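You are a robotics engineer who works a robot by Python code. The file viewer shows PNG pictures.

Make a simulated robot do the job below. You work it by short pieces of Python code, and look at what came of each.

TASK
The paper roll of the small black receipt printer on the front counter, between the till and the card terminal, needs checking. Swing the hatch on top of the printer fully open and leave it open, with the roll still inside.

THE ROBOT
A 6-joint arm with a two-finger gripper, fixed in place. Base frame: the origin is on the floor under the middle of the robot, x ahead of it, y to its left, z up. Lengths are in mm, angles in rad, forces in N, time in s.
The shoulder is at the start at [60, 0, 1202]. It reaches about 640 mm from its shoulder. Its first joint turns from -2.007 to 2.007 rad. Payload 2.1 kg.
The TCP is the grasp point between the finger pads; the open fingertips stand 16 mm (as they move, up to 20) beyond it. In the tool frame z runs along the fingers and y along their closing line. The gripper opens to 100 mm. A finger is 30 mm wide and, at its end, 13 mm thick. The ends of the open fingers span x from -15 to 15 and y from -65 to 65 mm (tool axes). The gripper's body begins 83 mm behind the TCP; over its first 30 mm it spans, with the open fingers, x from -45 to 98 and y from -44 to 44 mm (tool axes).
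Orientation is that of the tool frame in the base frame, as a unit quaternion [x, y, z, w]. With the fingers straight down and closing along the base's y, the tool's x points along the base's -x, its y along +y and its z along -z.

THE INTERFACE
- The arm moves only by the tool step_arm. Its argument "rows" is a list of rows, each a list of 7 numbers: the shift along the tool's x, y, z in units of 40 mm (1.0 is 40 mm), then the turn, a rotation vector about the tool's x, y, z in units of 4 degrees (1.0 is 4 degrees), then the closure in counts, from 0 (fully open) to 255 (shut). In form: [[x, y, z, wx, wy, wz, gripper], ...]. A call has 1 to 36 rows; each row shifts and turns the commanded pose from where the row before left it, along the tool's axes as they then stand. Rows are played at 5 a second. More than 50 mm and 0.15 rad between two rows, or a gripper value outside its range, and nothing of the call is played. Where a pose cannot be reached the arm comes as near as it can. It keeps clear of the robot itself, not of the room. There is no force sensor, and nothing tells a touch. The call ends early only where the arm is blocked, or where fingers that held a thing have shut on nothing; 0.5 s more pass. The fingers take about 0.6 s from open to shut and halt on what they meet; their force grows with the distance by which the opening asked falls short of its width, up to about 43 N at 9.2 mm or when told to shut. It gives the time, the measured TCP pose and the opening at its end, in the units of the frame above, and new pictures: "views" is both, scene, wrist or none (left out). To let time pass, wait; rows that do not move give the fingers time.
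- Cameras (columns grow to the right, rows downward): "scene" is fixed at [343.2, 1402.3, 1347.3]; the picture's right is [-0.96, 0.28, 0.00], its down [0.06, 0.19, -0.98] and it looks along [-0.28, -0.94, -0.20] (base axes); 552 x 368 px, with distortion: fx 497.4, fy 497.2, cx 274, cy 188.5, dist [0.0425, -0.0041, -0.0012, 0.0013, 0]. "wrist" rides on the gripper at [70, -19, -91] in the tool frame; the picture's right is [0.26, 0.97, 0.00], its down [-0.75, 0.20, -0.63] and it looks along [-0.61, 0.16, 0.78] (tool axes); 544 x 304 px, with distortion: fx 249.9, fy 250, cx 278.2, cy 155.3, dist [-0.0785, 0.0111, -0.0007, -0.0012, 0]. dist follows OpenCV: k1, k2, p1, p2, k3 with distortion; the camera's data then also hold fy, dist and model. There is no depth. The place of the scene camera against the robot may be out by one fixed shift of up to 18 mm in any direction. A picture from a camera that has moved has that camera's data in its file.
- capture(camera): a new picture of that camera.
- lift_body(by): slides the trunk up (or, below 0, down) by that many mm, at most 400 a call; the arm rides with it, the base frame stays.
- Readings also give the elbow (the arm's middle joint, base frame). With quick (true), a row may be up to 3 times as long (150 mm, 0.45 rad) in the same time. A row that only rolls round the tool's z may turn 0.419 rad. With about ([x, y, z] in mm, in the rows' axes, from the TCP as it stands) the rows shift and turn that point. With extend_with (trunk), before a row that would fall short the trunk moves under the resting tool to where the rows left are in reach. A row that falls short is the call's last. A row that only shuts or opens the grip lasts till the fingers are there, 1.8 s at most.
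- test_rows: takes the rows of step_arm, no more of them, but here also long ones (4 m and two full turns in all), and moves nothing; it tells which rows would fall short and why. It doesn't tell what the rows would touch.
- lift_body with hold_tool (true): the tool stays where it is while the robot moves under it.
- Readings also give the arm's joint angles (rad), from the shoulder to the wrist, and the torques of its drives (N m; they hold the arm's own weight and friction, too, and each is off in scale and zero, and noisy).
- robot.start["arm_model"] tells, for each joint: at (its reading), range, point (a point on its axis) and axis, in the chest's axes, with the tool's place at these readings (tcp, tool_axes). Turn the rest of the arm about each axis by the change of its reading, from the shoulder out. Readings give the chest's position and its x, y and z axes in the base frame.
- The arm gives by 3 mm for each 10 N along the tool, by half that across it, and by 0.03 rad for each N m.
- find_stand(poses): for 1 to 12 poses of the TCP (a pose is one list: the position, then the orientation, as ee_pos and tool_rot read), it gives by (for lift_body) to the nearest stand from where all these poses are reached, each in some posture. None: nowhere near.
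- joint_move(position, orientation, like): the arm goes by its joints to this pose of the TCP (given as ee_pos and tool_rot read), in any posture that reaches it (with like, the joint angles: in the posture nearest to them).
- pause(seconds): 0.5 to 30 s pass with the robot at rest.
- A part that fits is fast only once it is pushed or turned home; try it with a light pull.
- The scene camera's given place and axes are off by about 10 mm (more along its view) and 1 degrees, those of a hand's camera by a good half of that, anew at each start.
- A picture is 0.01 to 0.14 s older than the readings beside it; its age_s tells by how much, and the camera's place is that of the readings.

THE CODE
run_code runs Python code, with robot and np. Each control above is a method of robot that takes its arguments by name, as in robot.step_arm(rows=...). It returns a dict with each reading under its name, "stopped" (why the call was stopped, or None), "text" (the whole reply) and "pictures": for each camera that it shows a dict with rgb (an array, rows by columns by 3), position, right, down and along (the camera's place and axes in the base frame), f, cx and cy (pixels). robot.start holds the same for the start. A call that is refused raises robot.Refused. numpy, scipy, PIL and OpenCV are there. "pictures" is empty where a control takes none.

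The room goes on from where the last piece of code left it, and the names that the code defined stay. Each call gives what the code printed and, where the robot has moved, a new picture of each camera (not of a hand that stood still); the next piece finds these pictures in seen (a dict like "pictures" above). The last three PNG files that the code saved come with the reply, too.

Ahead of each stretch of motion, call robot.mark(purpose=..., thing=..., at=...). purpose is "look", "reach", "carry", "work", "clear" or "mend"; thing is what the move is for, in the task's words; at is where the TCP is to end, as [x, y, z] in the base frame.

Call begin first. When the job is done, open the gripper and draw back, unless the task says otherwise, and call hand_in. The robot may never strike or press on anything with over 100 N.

Request:
begin()

```text
The code runs in /workdir/runs/start0.
time_s: 0.0
ee_pos: [-50.5, 277.4, 1269.5]
tool_rot: [0.0, 1.0, 0.0, 0.0]
opening: 100.1
joint angles: [-1.95, 0.461, 0.0, 0.714, 0.0, 1.967, 1.95]
joint torques: [0.44, -7.49, -0.39, -3.21, 0.04, 0.03, 0.04]
elbow: [16.5, 114.7, 1384.0]
trunk travel left (down, up): [-837.0, 153.0]
chest position: [1.4, 0.6, 1201.5]
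chest axes: [[1.0, 0.0, 0.0001], [0.0, 1.0, -0.0003], [-0.0001, 0.0003, 1.0]]
at 0 s; pictures: scene, wrist
```

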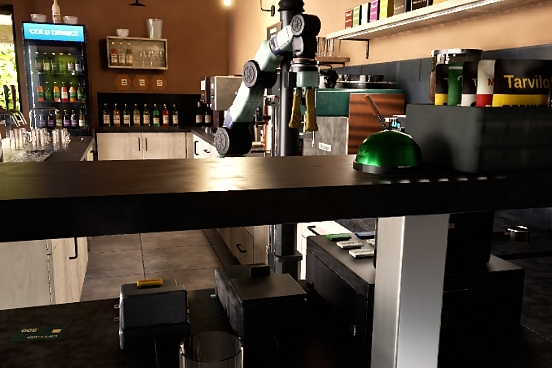

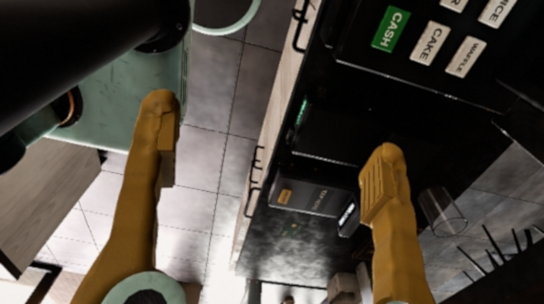

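```python
from PIL import Image
import cv2
print(robot.start.keys())
for k,v in robot.start.items():
    if k not in('pictures','text'): print(k,v)
P=robot.start['pictures']
for c in P:
    print(c,{k:v for k,v in P[c].items() if k!='rgb'})
def enh(rgb,box=None,s=3,g=0.5):
    a=rgb if box is None else rgb[box[1]:box[3],box[0]:box[2]]
    a=(255*(a/255.)**g).astype(np.uint8)
    return Image.fromarray(cv2.resize(a,None,fx=s,fy=s,interpolation=cv2.INTER_CUBIC))
enh(P['scene']['rgb'],(90,210,400,368),4).save('a.png')
enh(P['wrist']['rgb'],None,2.5).save('b.png')
enh(P['scene']['rgb'],None,2.5,0.6).save('c.png')
```

```text
dict_keys(['stopped', 'text', 'time_s', 'ee_pos', 'tool_rot', 'opening', 'joint angles', 'joint torques', 'elbow', 'trunk travel left (down, up)', 'chest position', 'chest axes', 'pictures', 'arm_model'])
stopped None
time_s 0.0
ee_pos [-50.5, 277.4, 1269.5]
tool_rot [0.0, 1.0, 0.0, 0.0]
opening 100.1
joint angles [-1.95, 0.461, 0.0, 0.714, 0.0, 1.967, 1.95]
joint torques [0.44, -7.49, -0.39, -3.21, 0.04, 0.03, 0.04]
elbow [16.5, 114.7, 1384.0]
trunk travel left (down, up) [-837.0, 153.0]
chest position [1.4, 0.6, 1201.5]
chest axes [[1.0, 0.0, 0.0001], [0.0, 1.0, -0.0003], [-0.0001, 0.0003, 1.0]]
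arm_model {'at': [-1.94901, 0.46024, 0.0, 0.71471, 0.0, 1.96664, 1.94901], 'range': [[-1.95477, 1.95477], [-0.31416, 2.70526], [0.0, 0.0], [0.03491, 2.56563], [-2.86234, 2.86234], [-2.00713, 2.00713], [-3.00197, 3.00197]], 'point': [[60.1, -0.3, -100.0], [60.1, -0.3, 0.0], [49.4, 26.7, 58.7], [14.4, 114.7, 182.4], [-3.3, 159.3, 235.0], [-50.0, 276.8, 287.9], [-50.0, 276.8, 217.9]], 'axis': [[-0.0001, 0.0003, -1.0], [-0.9293, -0.3693, 0.0], [0.0, 0.0, 0.0], [-0.9293, -0.3693, 0.0], [-0.3406, 0.8573, 0.3859], [-0.9293, -0.3692, 0.0], [-0.0001, 0.0003, -1.0]], 'slides': [False, False, False, False, False, False, False], 'tcp': [-50.0, 276.9, 67.9], 'tool_axes': [[-1.0, 0.0, 0.0001], [0.0, 1.0, 0.0003], [-0.0001, 0.0003, -1.0]]}
scene {'position': array([ 343.2, 1402.3, 1347.3]), 'right': array([-0.9587,  0.2846,  0.    ]), 'down': array([ 0.0579,  0.1949, -0.9791]), 'along': array([-0.2786, -0.9386, -0.2033]), 'f': 497.4, 'cx': 274.0, 'cy': 188.5, 'fy': 497.2, 'dist': array([ 0.0425, -0.0041, -0.0012,  0.0013,  0.    ]), 'model': 'radial', 'age_s': 0.039}
wrist {'position': array([-120.4,  258.4, 1360.9]), 'right': array([-2.586e-01,  9.660e-01, -3.000e-04]), 'down': array([0.7502, 0.201 , 0.63  ]), 'along': array([ 0.6086,  0.1627, -0.7766]), 'f': 249.9, 'cx': 278.2, 'cy': 155.3, 'fy': 250.0, 'dist': array([-0.0785,  0.0111, -0.0007, -0.0012,  0.    ]), 'model': 'radial', 'age_s': 0.036}
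at 0 s; pictures: a.png, b.png, c.png
```

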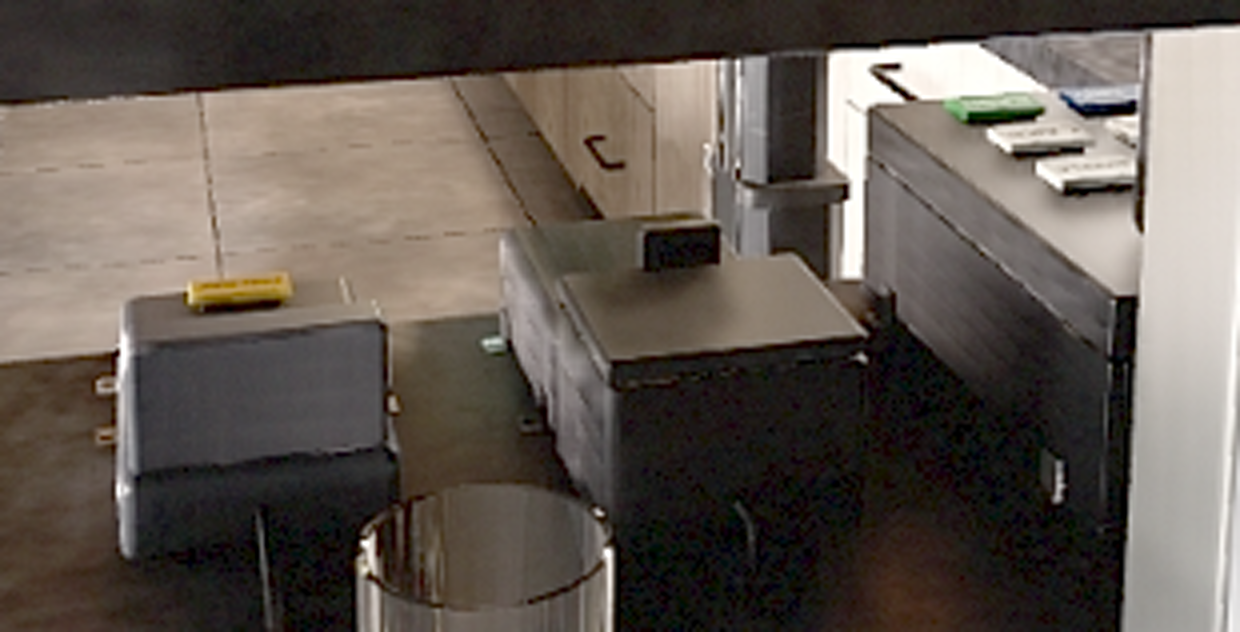

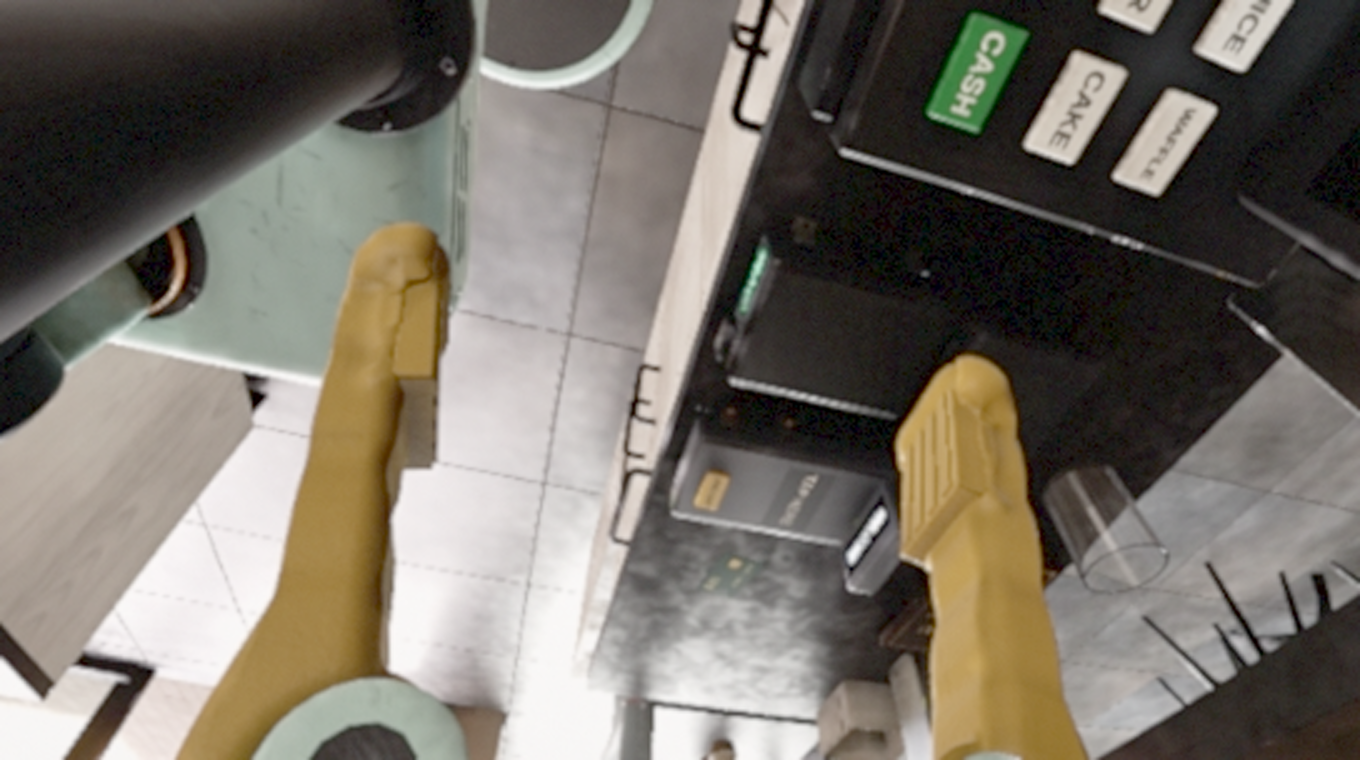

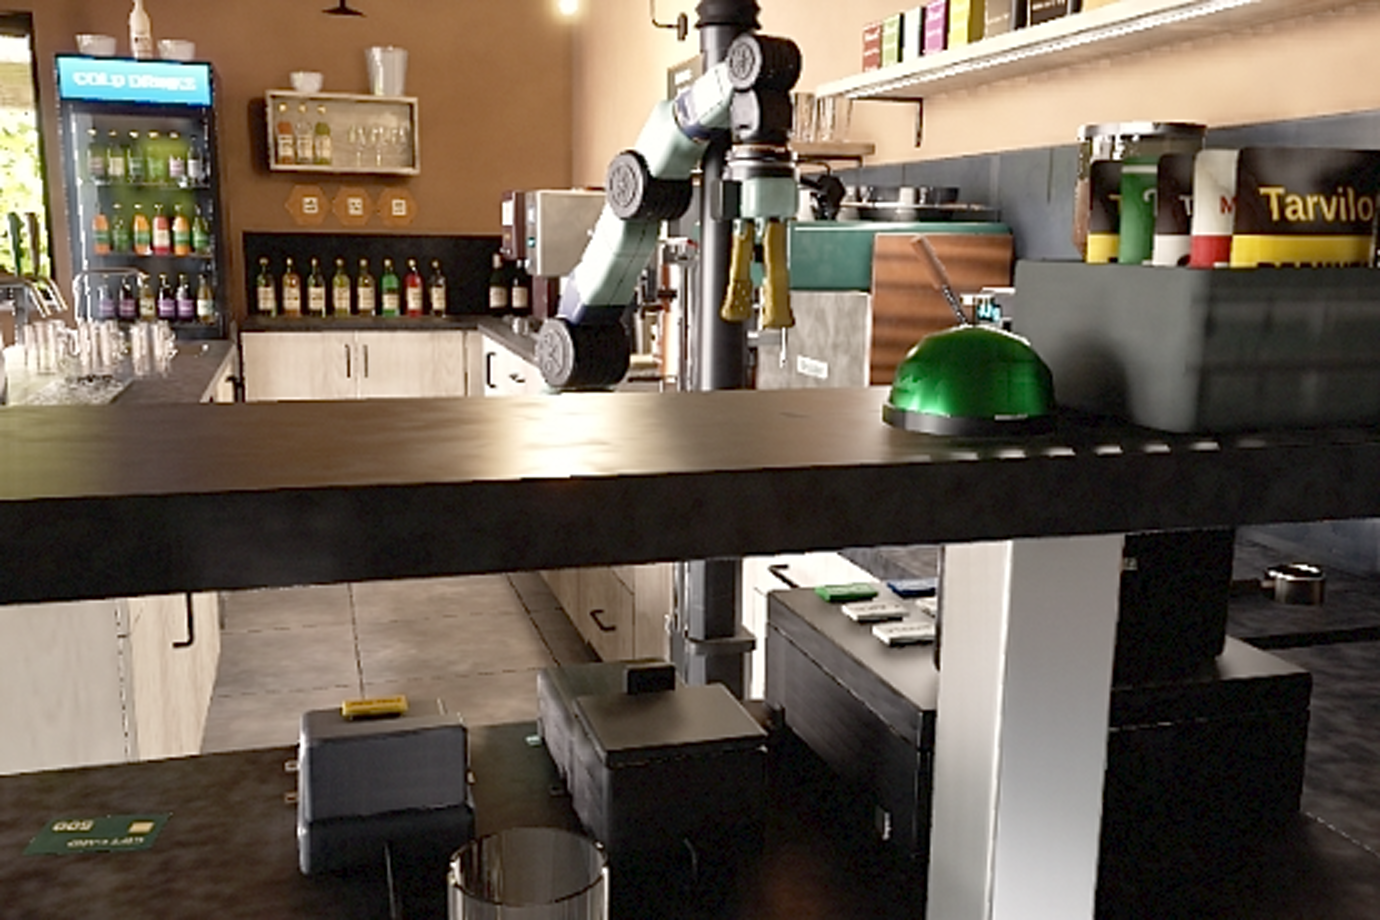

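```python
from scipy.spatial.transform import Rotation as Rot
def Kof(c): return np.array([[c['f'],0,c['cx']],[0,c.get('fy',c['f']),c['cy']],[0,0,1]])
def Rof(c): return np.array([c['right'],c['down'],c['along']]).T
def ray(c,u,v):
    p=cv2.undistortPoints(np.array([[[u,v]]],float),Kof(c),np.array(c['dist']))[0,0]
    d=Rof(c)@np.array([p[0],p[1],1]); return np.array(c['position'],float),d/np.linalg.norm(d)
def proj(c,X):
    X=np.atleast_2d(np.array(X,float)); Y=(X-c['position'])@Rof(c)
    return cv2.projectPoints(Y,np.zeros(3),np.zeros(3),Kof(c),np.array(c['dist']))[0][:,0]
def onz(c,u,v,z):
    o,d=ray(c,u,v); return o+d*(z-o[2])/d[2]
def tri(*obs):
    A=np.zeros((3,3));b=np.zeros(3);rs=[]
    for c,u,v in obs:
        o,d=ray(c,u,v);M=np.eye(3)-np.outer(d,d);A+=M;b+=M@o;rs.append((o,M))
    X=np.linalg.solve(A,b); return X.round(1),[round(float(np.linalg.norm(M@(X-o))),1) for o,M in rs]
def avg(cam,n=8):
    L=[robot.capture(camera=cam)['pictures'][cam] for i in range(n)]
    c=dict(L[-1]); c['rgb']=np.mean([l['rgb'].astype(float) for l in L],0); print(np.abs(L[0]['rgb'].astype(float)-L[1]['rgb']).mean()); return c
S0=avg('scene');W0=avg('wrist')
enh(S0['rgb'],(200,245,330,355),9,0.5).save('a.png')
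enh(W0['rgb'],(260,70,470,250),6,0.4).save('b.png')
```

```text
0.7853802378701953
1.495718846749226
at 0 s; pictures: a.png, b.png
```

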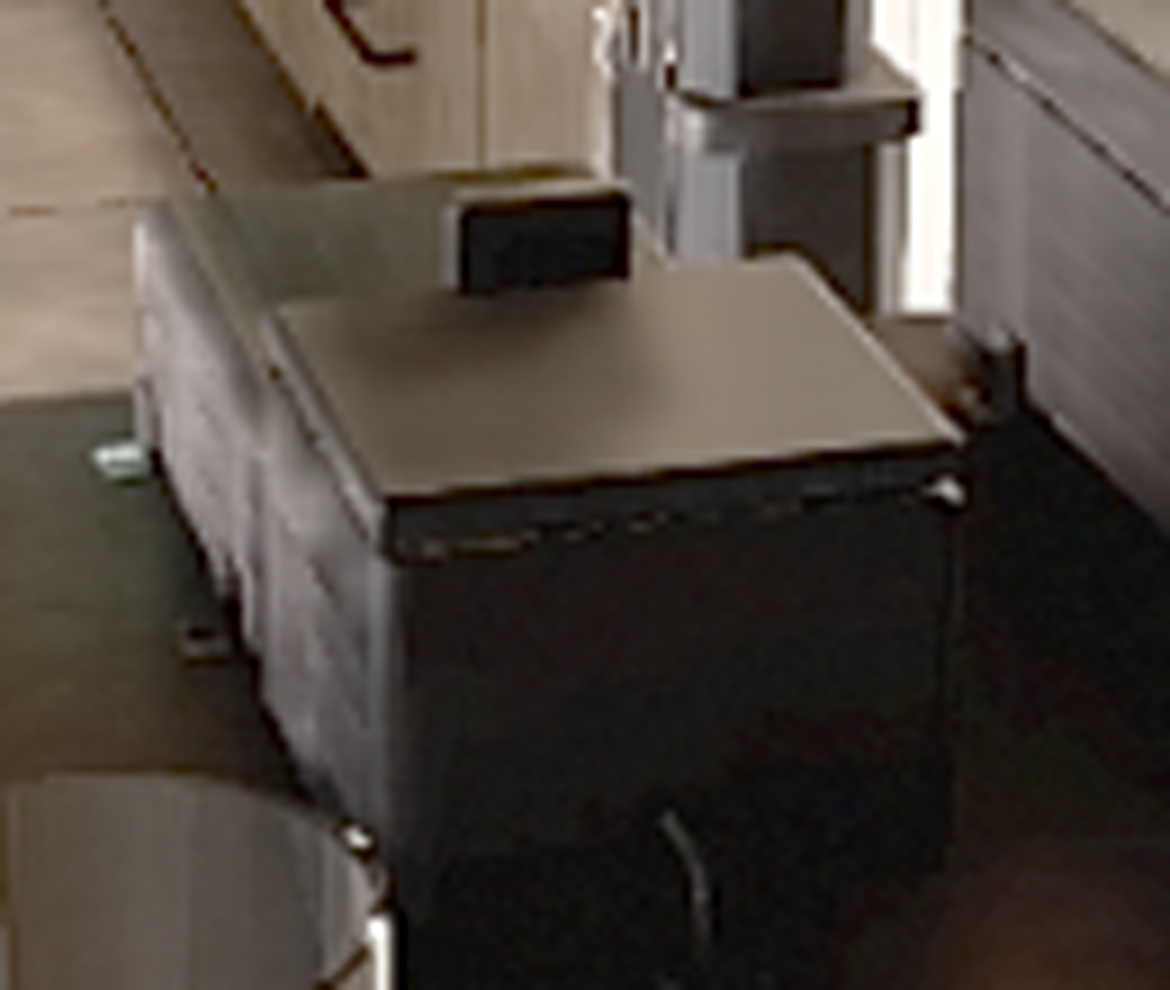

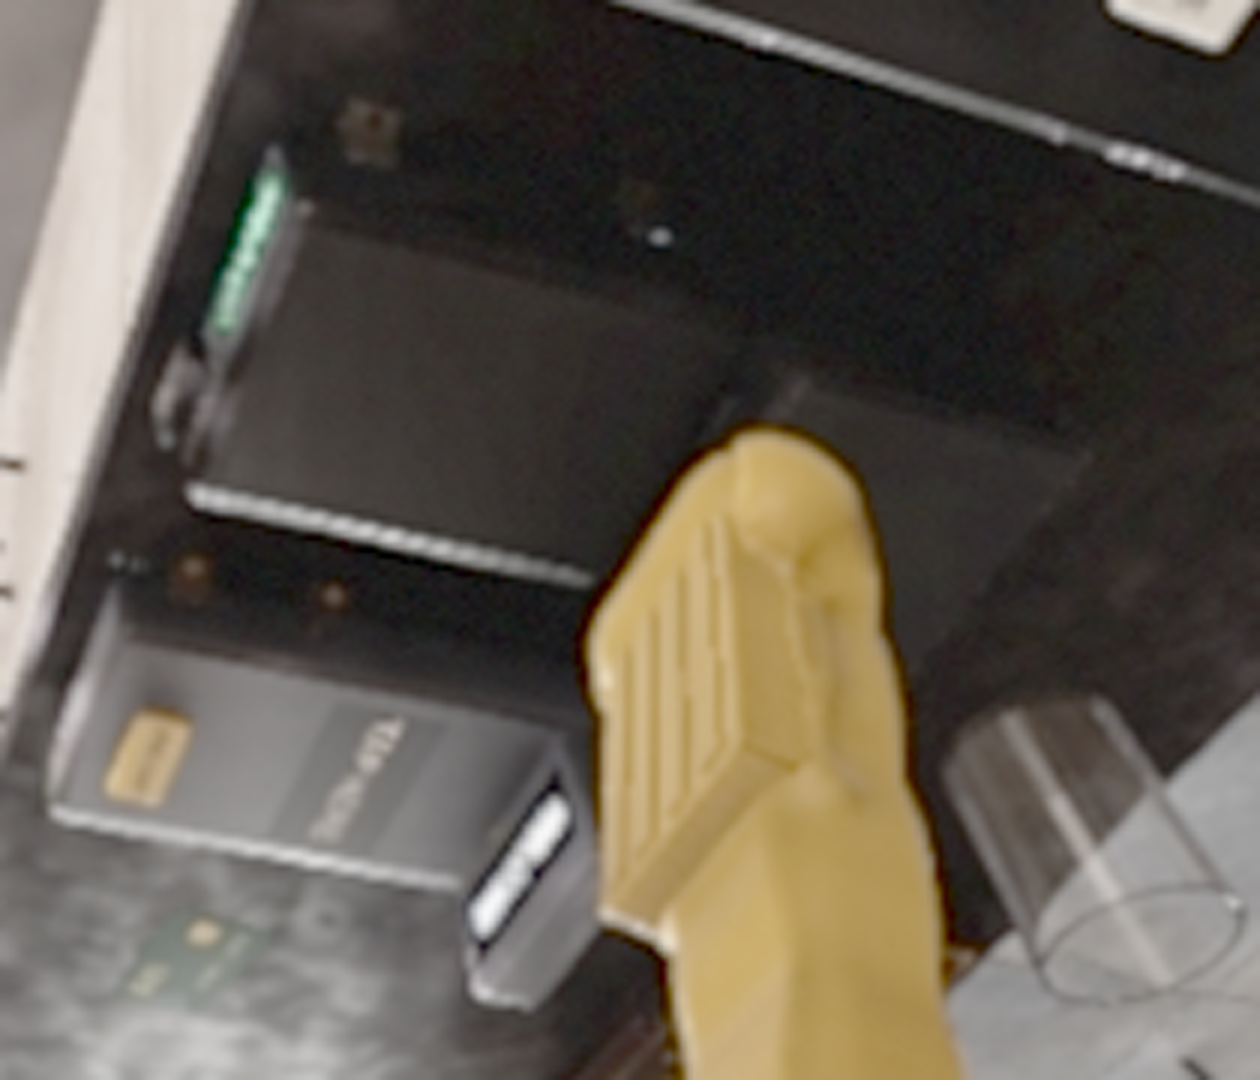

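```python
def px(u,v,s,b=(0,0)): return ((u+.5)/s-.5+b[0],(v+.5)/s-.5+b[1])
sa=lambda u,v:(S0,*px(u,v,9,(200,245))); wa=lambda u,v:(W0,*px(u,v,6,(260,70)))
print('hatch front -x',tri(sa(795,258),wa(803,378)))
print('hatch back -x',tri(sa(962,438),wa(1088,457)))
print('body front +x',tri(sa(150,205),wa(190,490)))
print('body front -x',tri(sa(590,168),wa(305,210)))
print('yellow',tri((S0,*px(238,283,4,(90,210))),wa(148,757)))
print('chip',tri((S0,*px(140,828,2.5)),wa(203,932)))
print('cash',tri((S0,*px(995,101,4,(90,210))),(W0,*px(978,72,2.5))))
print('cake',tri((S0,*px(1040,132,4,(90,210))),(W0,*px(1076,108,2.5))))
print('till corner',tri((S0,*px(872,106,4,(90,210))),(W0,*px(840,150,2.5))))
print('glass',tri((S0,*px(485,548,4,(90,210))),wa(1140,945)))
for z in (990,1000,1010,1020):
    print(z,[onz(*sa(*p),z).round() for p in [(272,310),(795,258),(962,438),(388,497),(460,295),(632,280)]])
```

```text
hatch front -x (array([ 60.6, 526.7, 988.2]), [5.5, 5.5])
hatch back -x (array([ 61.3, 633. , 990.6]), [5.4, 5.4])
body front +x (array([173.6, 367.3, 956.1]), [5.0, 5.0])
body front -x (array([ 63.5, 370.8, 954.5]), [5.5, 5.5])
yellow (array([316.1, 391.6, 951. ]), [2.5, 2.5])
chip (array([488. , 470.4, 903.7]), [2.3, 2.3])
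cash (array([ -95.3,  417.3, 1019.1]), [3.8, 3.8])
cake (array([ -94.8,  477.7, 1019.6]), [3.5, 3.5])
till corner (array([ -37.8,  368.1, 1007.8]), [6.5, 6.5])
glass (array([ 257. ,  801.6, 1012.7]), [5.7, 5.7])
990 [array([172., 532., 990.]), array([ 58., 536., 990.]), array([ 56., 635., 990.]), array([169., 630., 990.]), array([132., 536., 990.]), array([ 95., 538., 990.])]
1000 [array([ 177.,  557., 1000.]), array([  66.,  560., 1000.]), array([  64.,  656., 1000.]), array([ 174.,  651., 1000.]), array([ 138.,  560., 1000.]), array([ 102.,  562., 1000.])]
1010 [array([ 181.,  581., 1010.]), array([  74.,  584., 1010.]), array([  72.,  678., 1010.]), array([ 179.,  673., 1010.]), array([ 144.,  584., 1010.]), array([ 109.,  586., 1010.])]
1020 [array([ 186.,  605., 1020.]), array([  82.,  608., 1020.]), array([  80.,  699., 1020.]), array([ 184.,  694., 1020.]), array([ 150.,  608., 1020.]), array([ 116.,  610., 1020.])]
at 0 s; pictures: none, as the robot has not moved
```

```python
robot.mark(purpose="reach",thing="hatch of the receipt printer",at=[-50,277,1150])
r=robot.lift_body(by=-120); print(r['text'])
W1=avg('wrist')
enh(W1['rgb'],None,2.5,0.45).save('a.png')
```

```text
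time_s: 2.0
ee_pos: [-49.5, 277.8, 1148.9]
tool_rot: [0.0, 1.0, 0.0, 0.0]
opening: 100.1
joint angles: [-1.95, 0.461, 0.0, 0.712, 0.0, 1.969, 1.95]
joint torques: [0.44, -8.06, -0.38, -2.88, 0.04, -0.09, 0.04]
elbow: [12.2, 113.8, 1262.9]
trunk travel left (down, up): [-717.0, 273.0]
chest position: [-0.5, -1.0, 1082.1]
chest axes: [[1.0, 0.0, 0.0001], [0.0, 1.0, -0.0001], [-0.0001, 0.0001, 1.0]]
4.842030685629515
at 2 s; pictures: scene, wrist, a.png
```

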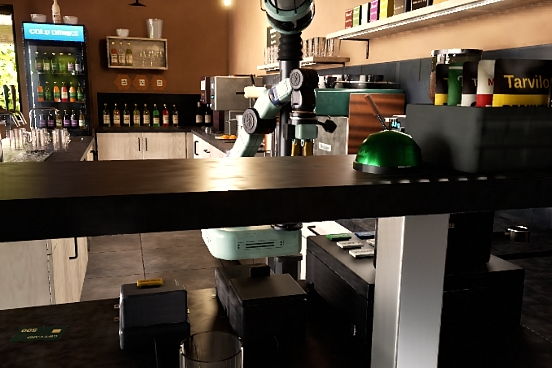

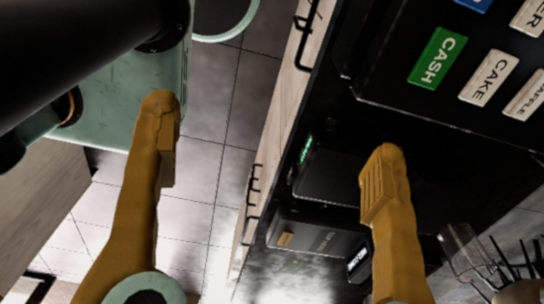

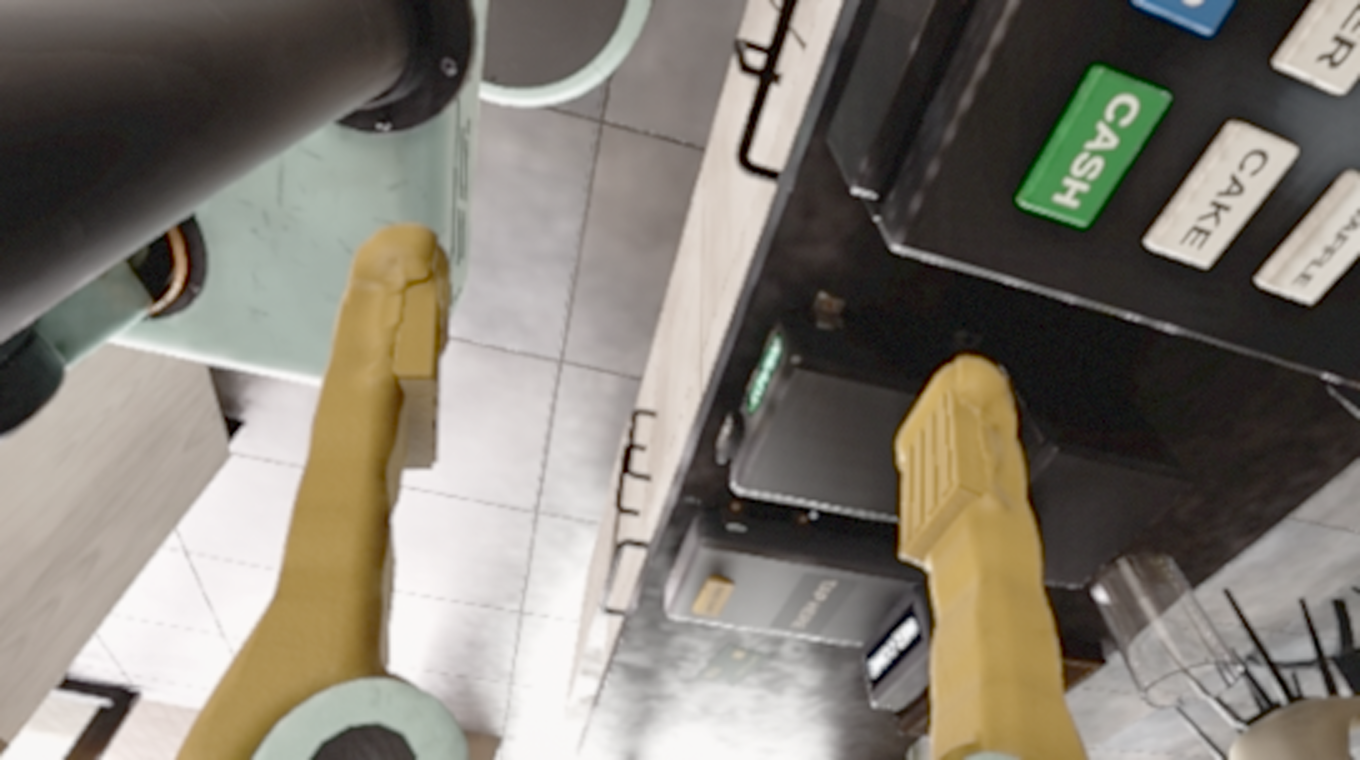

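```python
SH=np.array([59.5,-1.2,1082.1])
cur=r
def ori(p,phi,roll=0):
    h=np.array([p[0]-SH[0],p[1]-SH[1],0]);h/=np.linalg.norm(h);f=np.radians(phi)
    z=h*np.cos(f)-np.array([0,0,np.sin(f)]); y=h*np.sin(f)+np.array([0,0,np.cos(f)])
    return Rot.from_matrix(np.array([np.cross(y,z),y,z]).T)*Rot.from_euler('z',roll,degrees=True)
def mkrows(poses,p0,R0):
    rows=[];p=np.array(p0,float);R=R0
    for q,Q,g in poses:
        rows.append([*(R.inv().apply(np.array(q)-p)/40),*(np.degrees((R.inv()*Q).as_rotvec())/4),g]);p=np.array(q,float);R=Q
    return [[float(x) for x in w] for w in rows]
def state(): return np.array(cur['ee_pos']),Rot.from_quat(cur['tool_rot'])
p0,R0=state()
roll0=np.degrees((ori(p0,90).inv()*R0).as_rotvec());print(roll0)
p1=np.array([58,445,1070.]);poses=[];N=12
for i in range(1,N+1):
    t=i/N;s=0.5*t+0.5*(3*t*t-2*t**3);p=p0+(p1-p0)*s
    poses.append((p,ori(p,90-45*s,roll0[2]*(1-s)),min(255,round(255*t*1.3))))
rows=mkrows(poses,p0,R0)
t=robot.test_rows(rows=rows);print(t['text'])
```

```text
[ 3.46770493e-15 -6.53338144e-16  2.13396432e+01]
every row is in reach
at 2 s; pictures: scene, wrist
```

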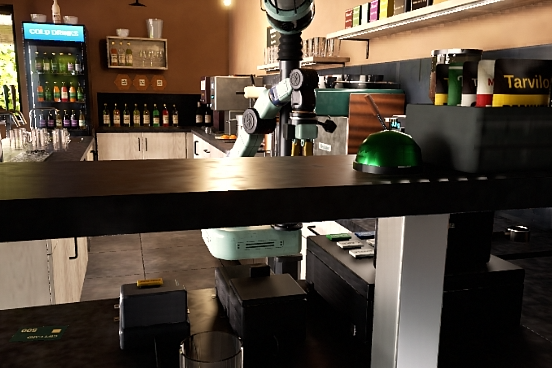

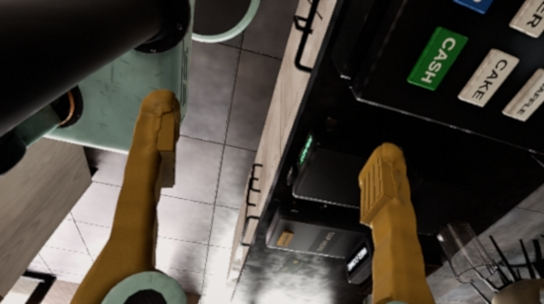

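```python
for i,w in enumerate(rows): w[6]=round(50*(i+1)/N)
robot.mark(purpose="reach",thing="hatch of the receipt printer",at=p1.tolist())
cur=robot.step_arm(rows=rows);print(cur['text'])
W2=avg('wrist',12)
enh(W2['rgb'],None,2.5,0.45).save('a.png')
enh(W2['rgb'],(200,40,380,190),7,0.45).save('b.png')
```

```text
time_s: 4.8
ee_pos: [56.7, 445.9, 1070.4]
tool_rot: [-0.001, 0.924, 0.382, 0.0]
opening: 82.5
joint angles: [-1.58, 0.3, 0.0, 1.691, -0.012, 0.367, 1.588]
joint torques: [0.6, -8.63, -0.49, -4.7, -0.05, -1.1, 0.08]
elbow: [60.2, 91.3, 1280.8]
joints allow a turn about the tool's z of: [1.396, -4.538]
trunk travel left (down, up): [-717.0, 273.0]
chest position: [-0.4, -0.5, 1082.0]
chest axes: [[1.0, 0.0, 0.0], [0.0, 1.0, -0.0006], [0.0, 0.0006, 1.0]]
0.8283326077141383
at 5 s; pictures: scene, wrist, a.png, b.png
```

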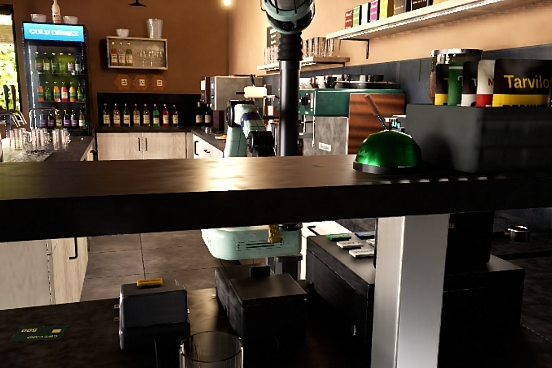

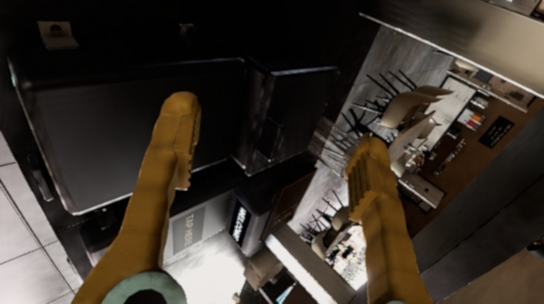

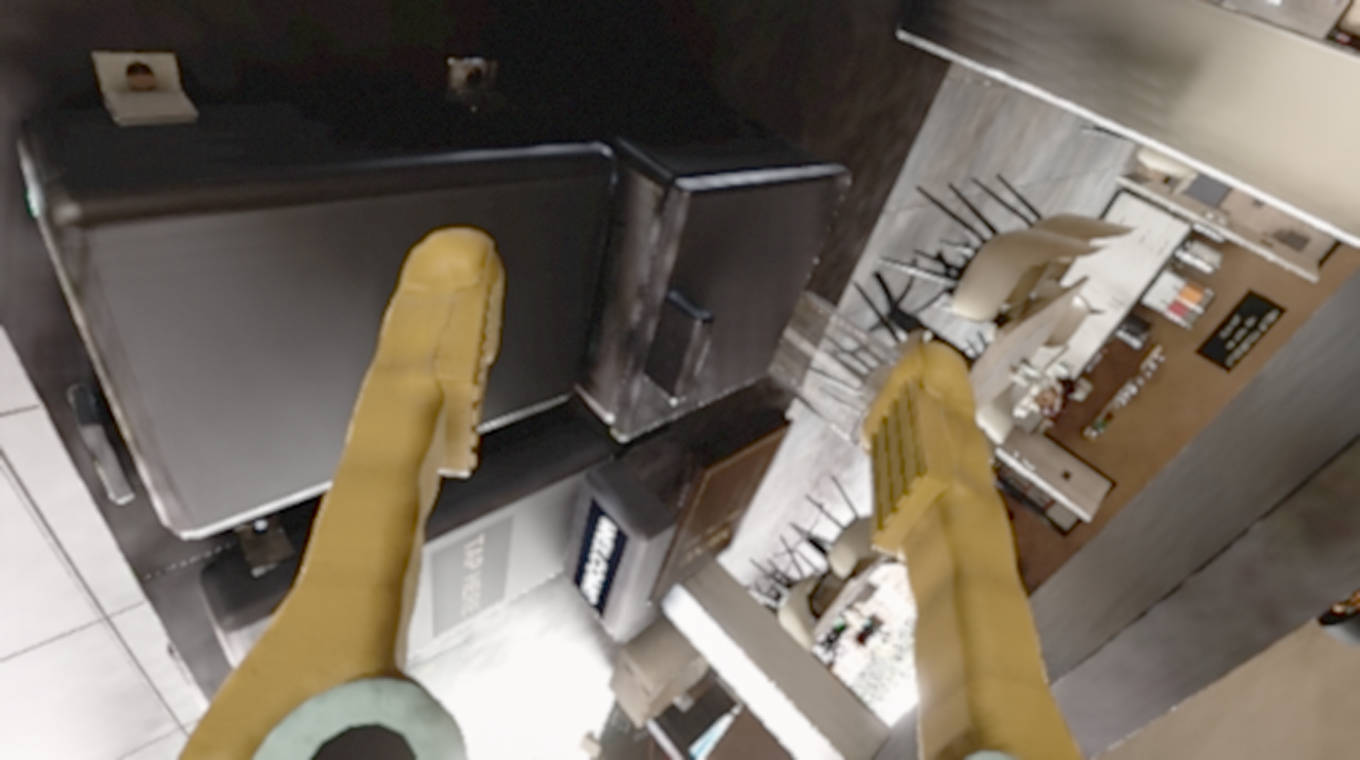

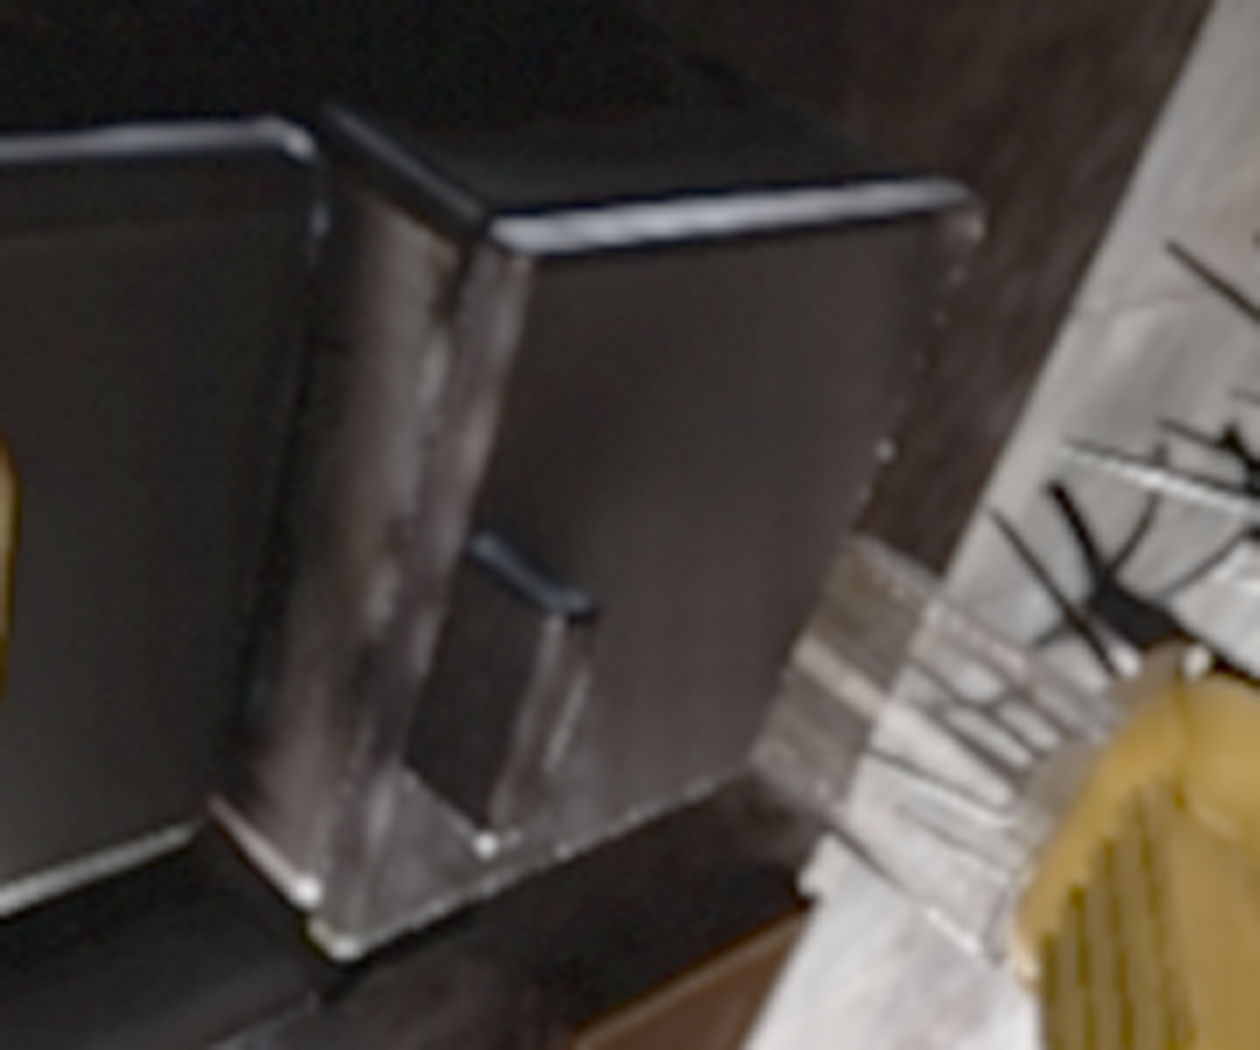

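```python
def enh2(rgb,box,s,lo=0,hi=60,g=0.7):
    a=np.clip((rgb[box[1]:box[3],box[0]:box[2]].astype(float)-lo)/(hi-lo),0,1)**g*255
    return Image.fromarray(np.clip(cv2.resize(a,None,fx=s,fy=s,interpolation=cv2.INTER_CUBIC),0,255).astype(np.uint8))
S2=avg('scene')
enh2(W1['rgb'],(270,100,500,280),6,0,30).save('a.png')
enh2(W0['rgb'],(260,70,470,250),6,0,25).save('b.png')
enh(S2['rgb'],(200,205,330,325),9,0.5).save('c.png')
```

```text
0.7829483695652174
at 5 s; pictures: a.png, b.png, c.png
```

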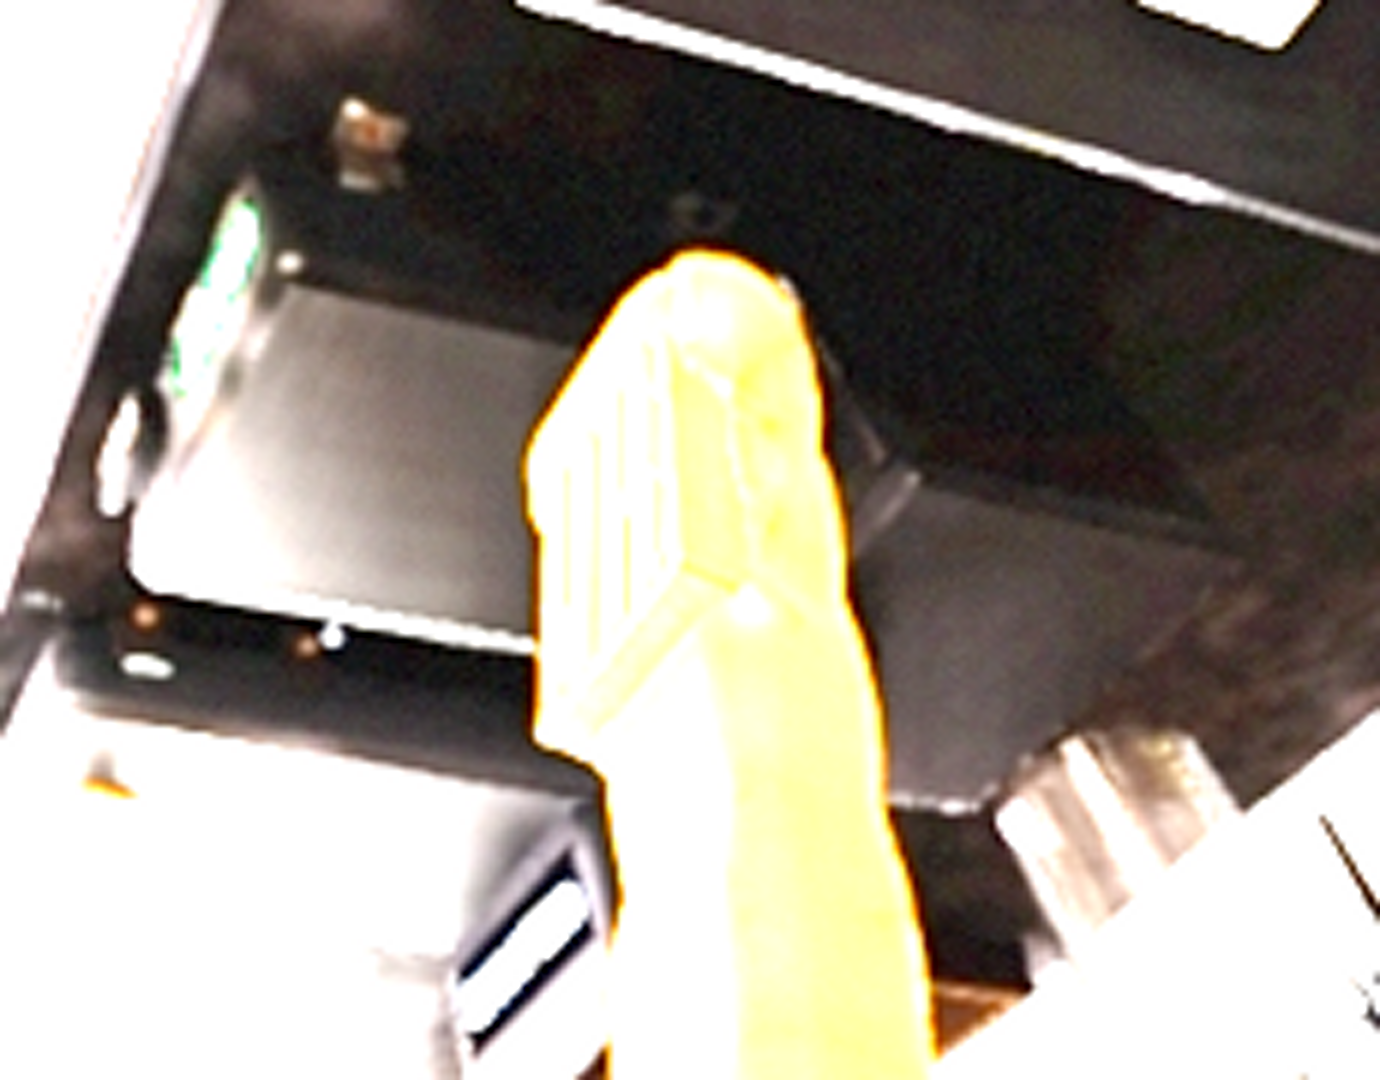

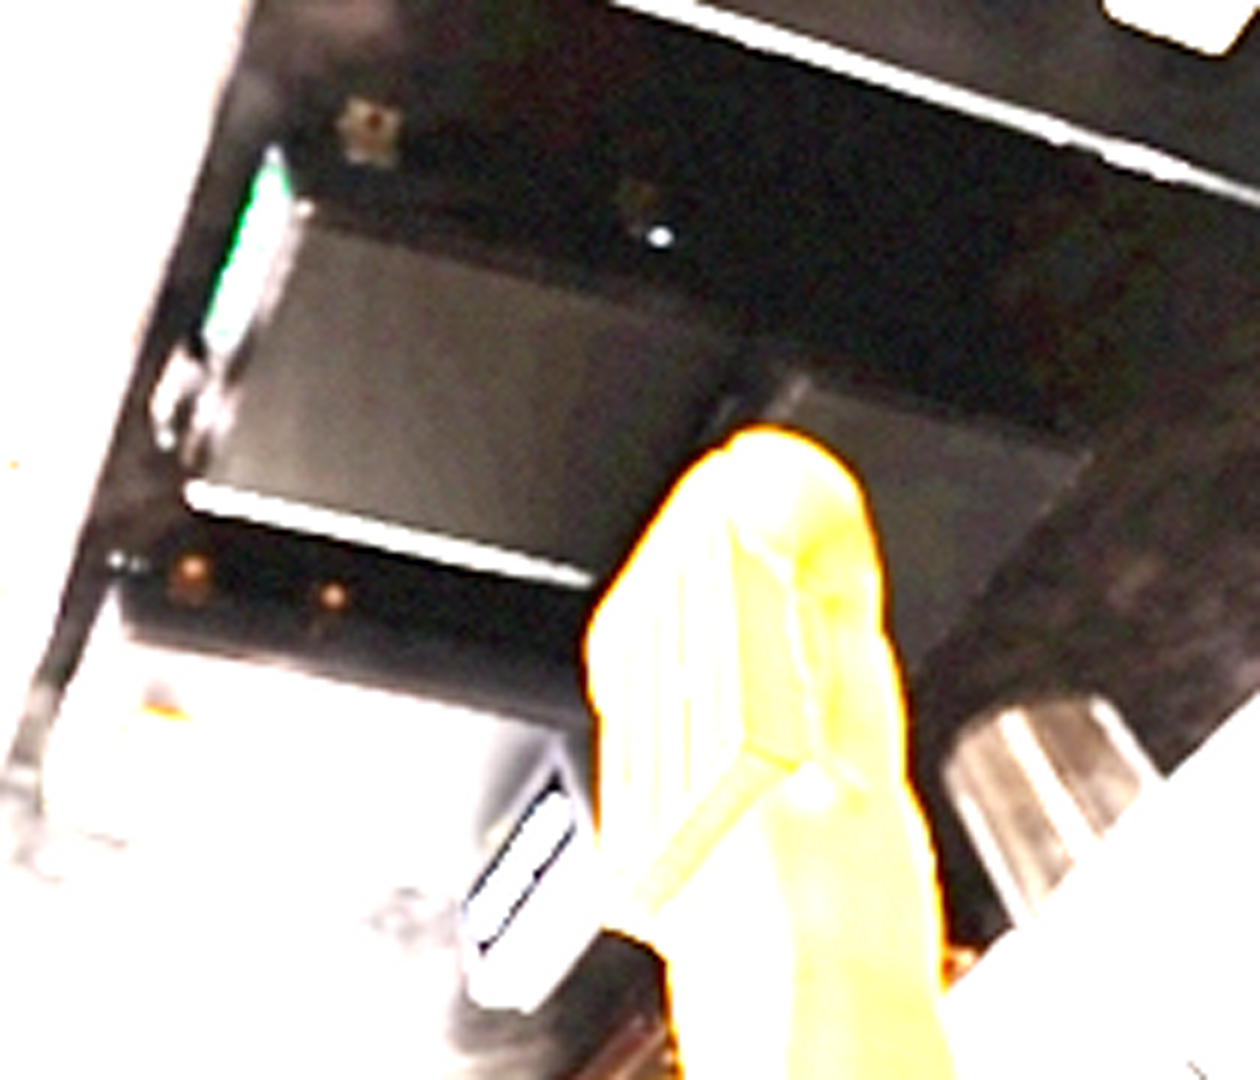

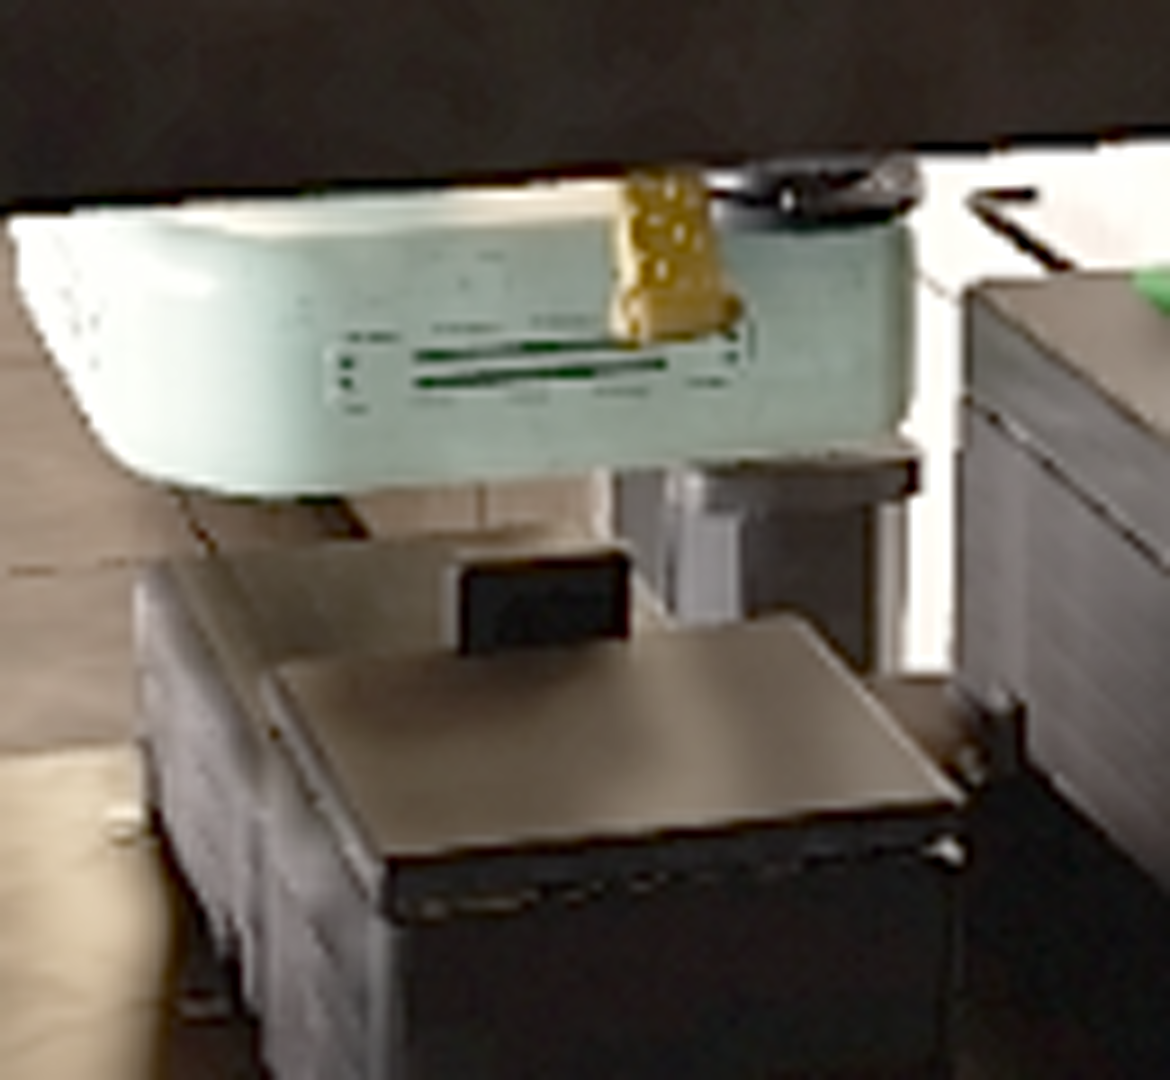

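```python
from scipy.optimize import least_squares
w1=lambda u,v:(W1,*px(u,v,6,(270,100))); w2=lambda u,v:(W2,*px(u,v,7,(200,40)))
f25=lambda c,u,v:(c,*px(u,v,2.5)); s4=lambda u,v:(S0,*px(u,v,4,(90,210)))
def corr(c,e):
    d=dict(c);R=Rof(c);d['position']=c['position']+R@e[:3];R=R@Rot.from_rotvec(np.radians(e[3:])).as_matrix()
    d['right'],d['down'],d['along']=R.T;return d
# model: xc,y0,zt,yaw,halfw,L,tab halfw,tab y off,tab thick,tab h
def mp(m,n):
    xc,y0,zt,yaw,hw,L,tw,to,tt,th=m
    d={'F-':(-hw,0,0),'F+':(hw,0,0),'B-':(-hw,L,0),'B+':(hw,L,0),'tf-':(-tw,to,th),'tf+':(tw,to,th),'tb-':(-tw,to+tt,th),'tb+':(tw,to+tt,th),
       'bf-':(-tw,to,0),'bf+':(tw,to,0),'bb-':(-tw,to+tt,0),'bb+':(tw,to+tt,0)}[n]
    return np.array([xc,y0,zt])+Rot.from_euler('z',yaw,degrees=True).apply(d)
mobs=[('F-',sa(797,254)),('F-',wa(803,375)),('F-',w1(917,470)),('F-',w2(528,240)),
('B-',sa(965,438)),('B-',wa(1092,455)),('B-',w1(1250,555)),('B-',w2(988,198)),
('F+',sa(268,306)),('F+',w2(345,962)),('B+',sa(386,497)),('B+',w1(975,812)),('B+',w2(752,772)),
('tf-',w2(558,603)),('tf-',sa(622,180)),('tf+',w2(487,855)),('tf+',sa(445,192)),('tb-',w2(601,598)),('tb-',sa(633,190)),('tb+',sa(458,205)),('tb+',w2(527,838)),
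('bf-',w2(477,540)),('bf+',w2(405,775)),('bb-',sa(632,280)),('bb+',sa(458,295))]
free=[[wa(373,122),w1(370,128),f25(W2,141,74)],[wa(638,197),w1(700,210),f25(W2,473,74)],
[s4(238,283),wa(148,757),f25(W1,711,597)],[f25(S0,140,828),wa(203,932),f25(W1,739,656)],
[s4(995,101),f25(W0,978,72),f25(W1,1095,146)],[s4(1040,132),f25(W0,1076,108),f25(W1,1221,194)],
[s4(872,106),f25(W0,840,152),f25(W1,890,249)],
[wa(520,865),w1(528,958),f25(W2,598,558)]]
known=[]
def fit():
    x0=np.r_[[117,527,990,0,56,105,18,2,8,18],np.zeros(12),np.concatenate([tri(*f)[0] for f in free])]
    def res(x):
        m=x[:10];es=x[10:16];ew=x[16:22];o=[]
        C=lambda c:corr(c,es if c['f']>400 else ew)
        for n,(c,u,v) in mobs:o+=list((proj(C(c),mp(m,n))[0]-[u,v])/0.6)
        for i,f in enumerate(free):
            for c,u,v in f:o+=list((proj(C(c),x[22+3*i:25+3*i])[0]-[u,v])/0.7)
        for X,(c,u,v),sg in known:o+=list((proj(C(c),X)[0]-[u,v])/sg)
        return np.r_[o,es/[10,10,14,.7,.7,.7],ew/[3,3,4,.4,.4,.4]]
    s=least_squares(res,x0,loss='soft_l1');sd=np.sqrt(np.diag(np.linalg.inv(s.jac.T@s.jac)))
    np.set_printoptions(suppress=True,precision=2,linewidth=150)
    print(s.x[:10],'\n',sd[:10],'\n',s.x[10:16],s.x[16:22],'\n',sd[10:22]);print(s.x[22:].reshape(-1,3));print(s.fun.round(1));return s.x
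X=fit()
```

```text
[118.02 517.98 991.45   0.35  59.33 105.31  20.28   0.77   7.34  19.6 ] 
 [4.18 2.42 2.36 0.34 0.69 1.43 0.44 0.88 0.88 0.58] 
 [-16.18  -1.55  -3.98   0.23   0.36  -1.22] [-2.04 -0.34 -3.84  0.59 -0.24 -0.03] 
 [ 7.11  6.75 10.23  0.39  0.38  0.34  2.46  2.81  2.98  0.2   0.23  0.19]
[[  55.02  390.83  893.95]
 [  53.93  492.07  895.52]
 [ 318.75  385.52  945.93]
 [ 491.83  466.37  896.98]
 [ -97.5   408.13 1025.53]
 [ -97.06  467.24 1025.62]
 [ -36.49  360.06 1012.67]
 [ 320.34  551.52  967.06]]
[-0.3 -1.   0.5  0.4 -0.4  1.7  0.3  2.8 -0.  -0.  -0.3 -1.6  0.4 -2.1  0.8  0.1 -0.5 -1.7  0.2 -0.  -1.1  0.4 -0.9  0.   0.5  0.1  1.1  2.   1.1
 -0.1  0.3 -1.   0.2  0.6  0.2  0.2  0.8  0.2 -0.7  0.4 -0.5 -0.8 -4.  -1.9 -1.6 -1.1  0.7 -0.5 -0.9 -0.1 -0.2  0.1 -0.4  0.4  0.1 -0.3  2.3 -0.3
  0.4  0.4 -0.8  0.2  0.8  0.8 -0.6  0.5  0.   0.5  0.1  0.   0.3  0.7 -0.3 -0.4  0.7  0.1 -0.2 -0.8 -0.   0.7  0.4  0.2 -0.5 -0.8  0.2  0.7 -2.5
 -0.2 -0.1 -0.1  0.4 -0.2  1.2  0.4 -0.1 -1.5 -0.1  0.6 -1.6 -0.2 -0.3  0.3  0.5 -1.7 -0.7 -0.1 -1.   1.5 -0.6 -0.1]
at 5 s; pictures: none, as the robot has not moved
```

```python
AM=robot.start['arm_model']
def fk(q,chest=(0,0,1082)):
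    p=np.array(AM['tcp'],float);R=Rot.from_matrix(np.array(AM['tool_axes']).T)
    for i in range(6,-1,-1):
        a=np.array(AM['axis'][i]);
        if not a.any():continue
        Q=Rot.from_rotvec(a/np.linalg.norm(a)*(q[i]-AM['at'][i]));o=np.array(AM['point'][i]);p=o+Q.apply(p-o);R=Q*R
    return p+chest,R
print(fk(cur['joint angles'])[0],cur['ee_pos'])
def pose_for(pt,off,phi):
    R=ori(pt,phi);return np.array(pt,float)-R.apply(off),R
U=np.array([0,14.5,12.5]);rho=7
p2,R2=pose_for([118,519-rho-11,1003],U,22);print(p2)
cmd=(poses[-1][0]+[-.5,-.3,.5],poses[-1][1])
poses=[];N=8
for i in range(1,N+1):
    t=i/N;s=0.5*t+0.5*(3*t*t-2*t**3);p=cmd[0]+(p2-cmd[0])*np.array([s,s,s**1.6])
    poses.append((p,ori(p,45-23*s),min(219,round(50+169*t*2.7))))
rows=mkrows(poses,*cmd)
t=robot.test_rows(rows=rows);print(t['text']);print(np.array(rows));print([p[0].round() for p in poses])
```

```text
[  57.    444.46 1071.25] [56.7, 445.9, 1070.4]
[116.03 484.09 994.24]
every row is in reach
[[ -0.12   0.03   0.08  -0.48  -0.1    0.1  107.  ]
 [ -0.17  -0.     0.16  -0.69  -0.16   0.15 164.  ]
 [ -0.21  -0.06   0.24  -0.82  -0.2    0.16 219.  ]
 [ -0.22  -0.13   0.3   -0.89  -0.22   0.16 219.  ]
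 [ -0.22  -0.19   0.32  -0.89  -0.22   0.14 219.  ]
 [ -0.2   -0.23   0.31  -0.82  -0.21   0.11 219.  ]
 [ -0.16  -0.24   0.27  -0.69  -0.17   0.08 219.  ]
 [ -0.11  -0.19   0.19  -0.48  -0.12   0.05 219.  ]]
[array([  62.,  448., 1069.]), array([  69.,  453., 1065.]), array([  78.,  458., 1057.]), array([  87.,  464., 1045.]), array([  96.,  470., 1032.]), array([ 104.,  476., 1017.]), array([ 111.,  481., 1004.]), array([116., 484., 994.])]
at 5 s; pictures: scene, wrist
```

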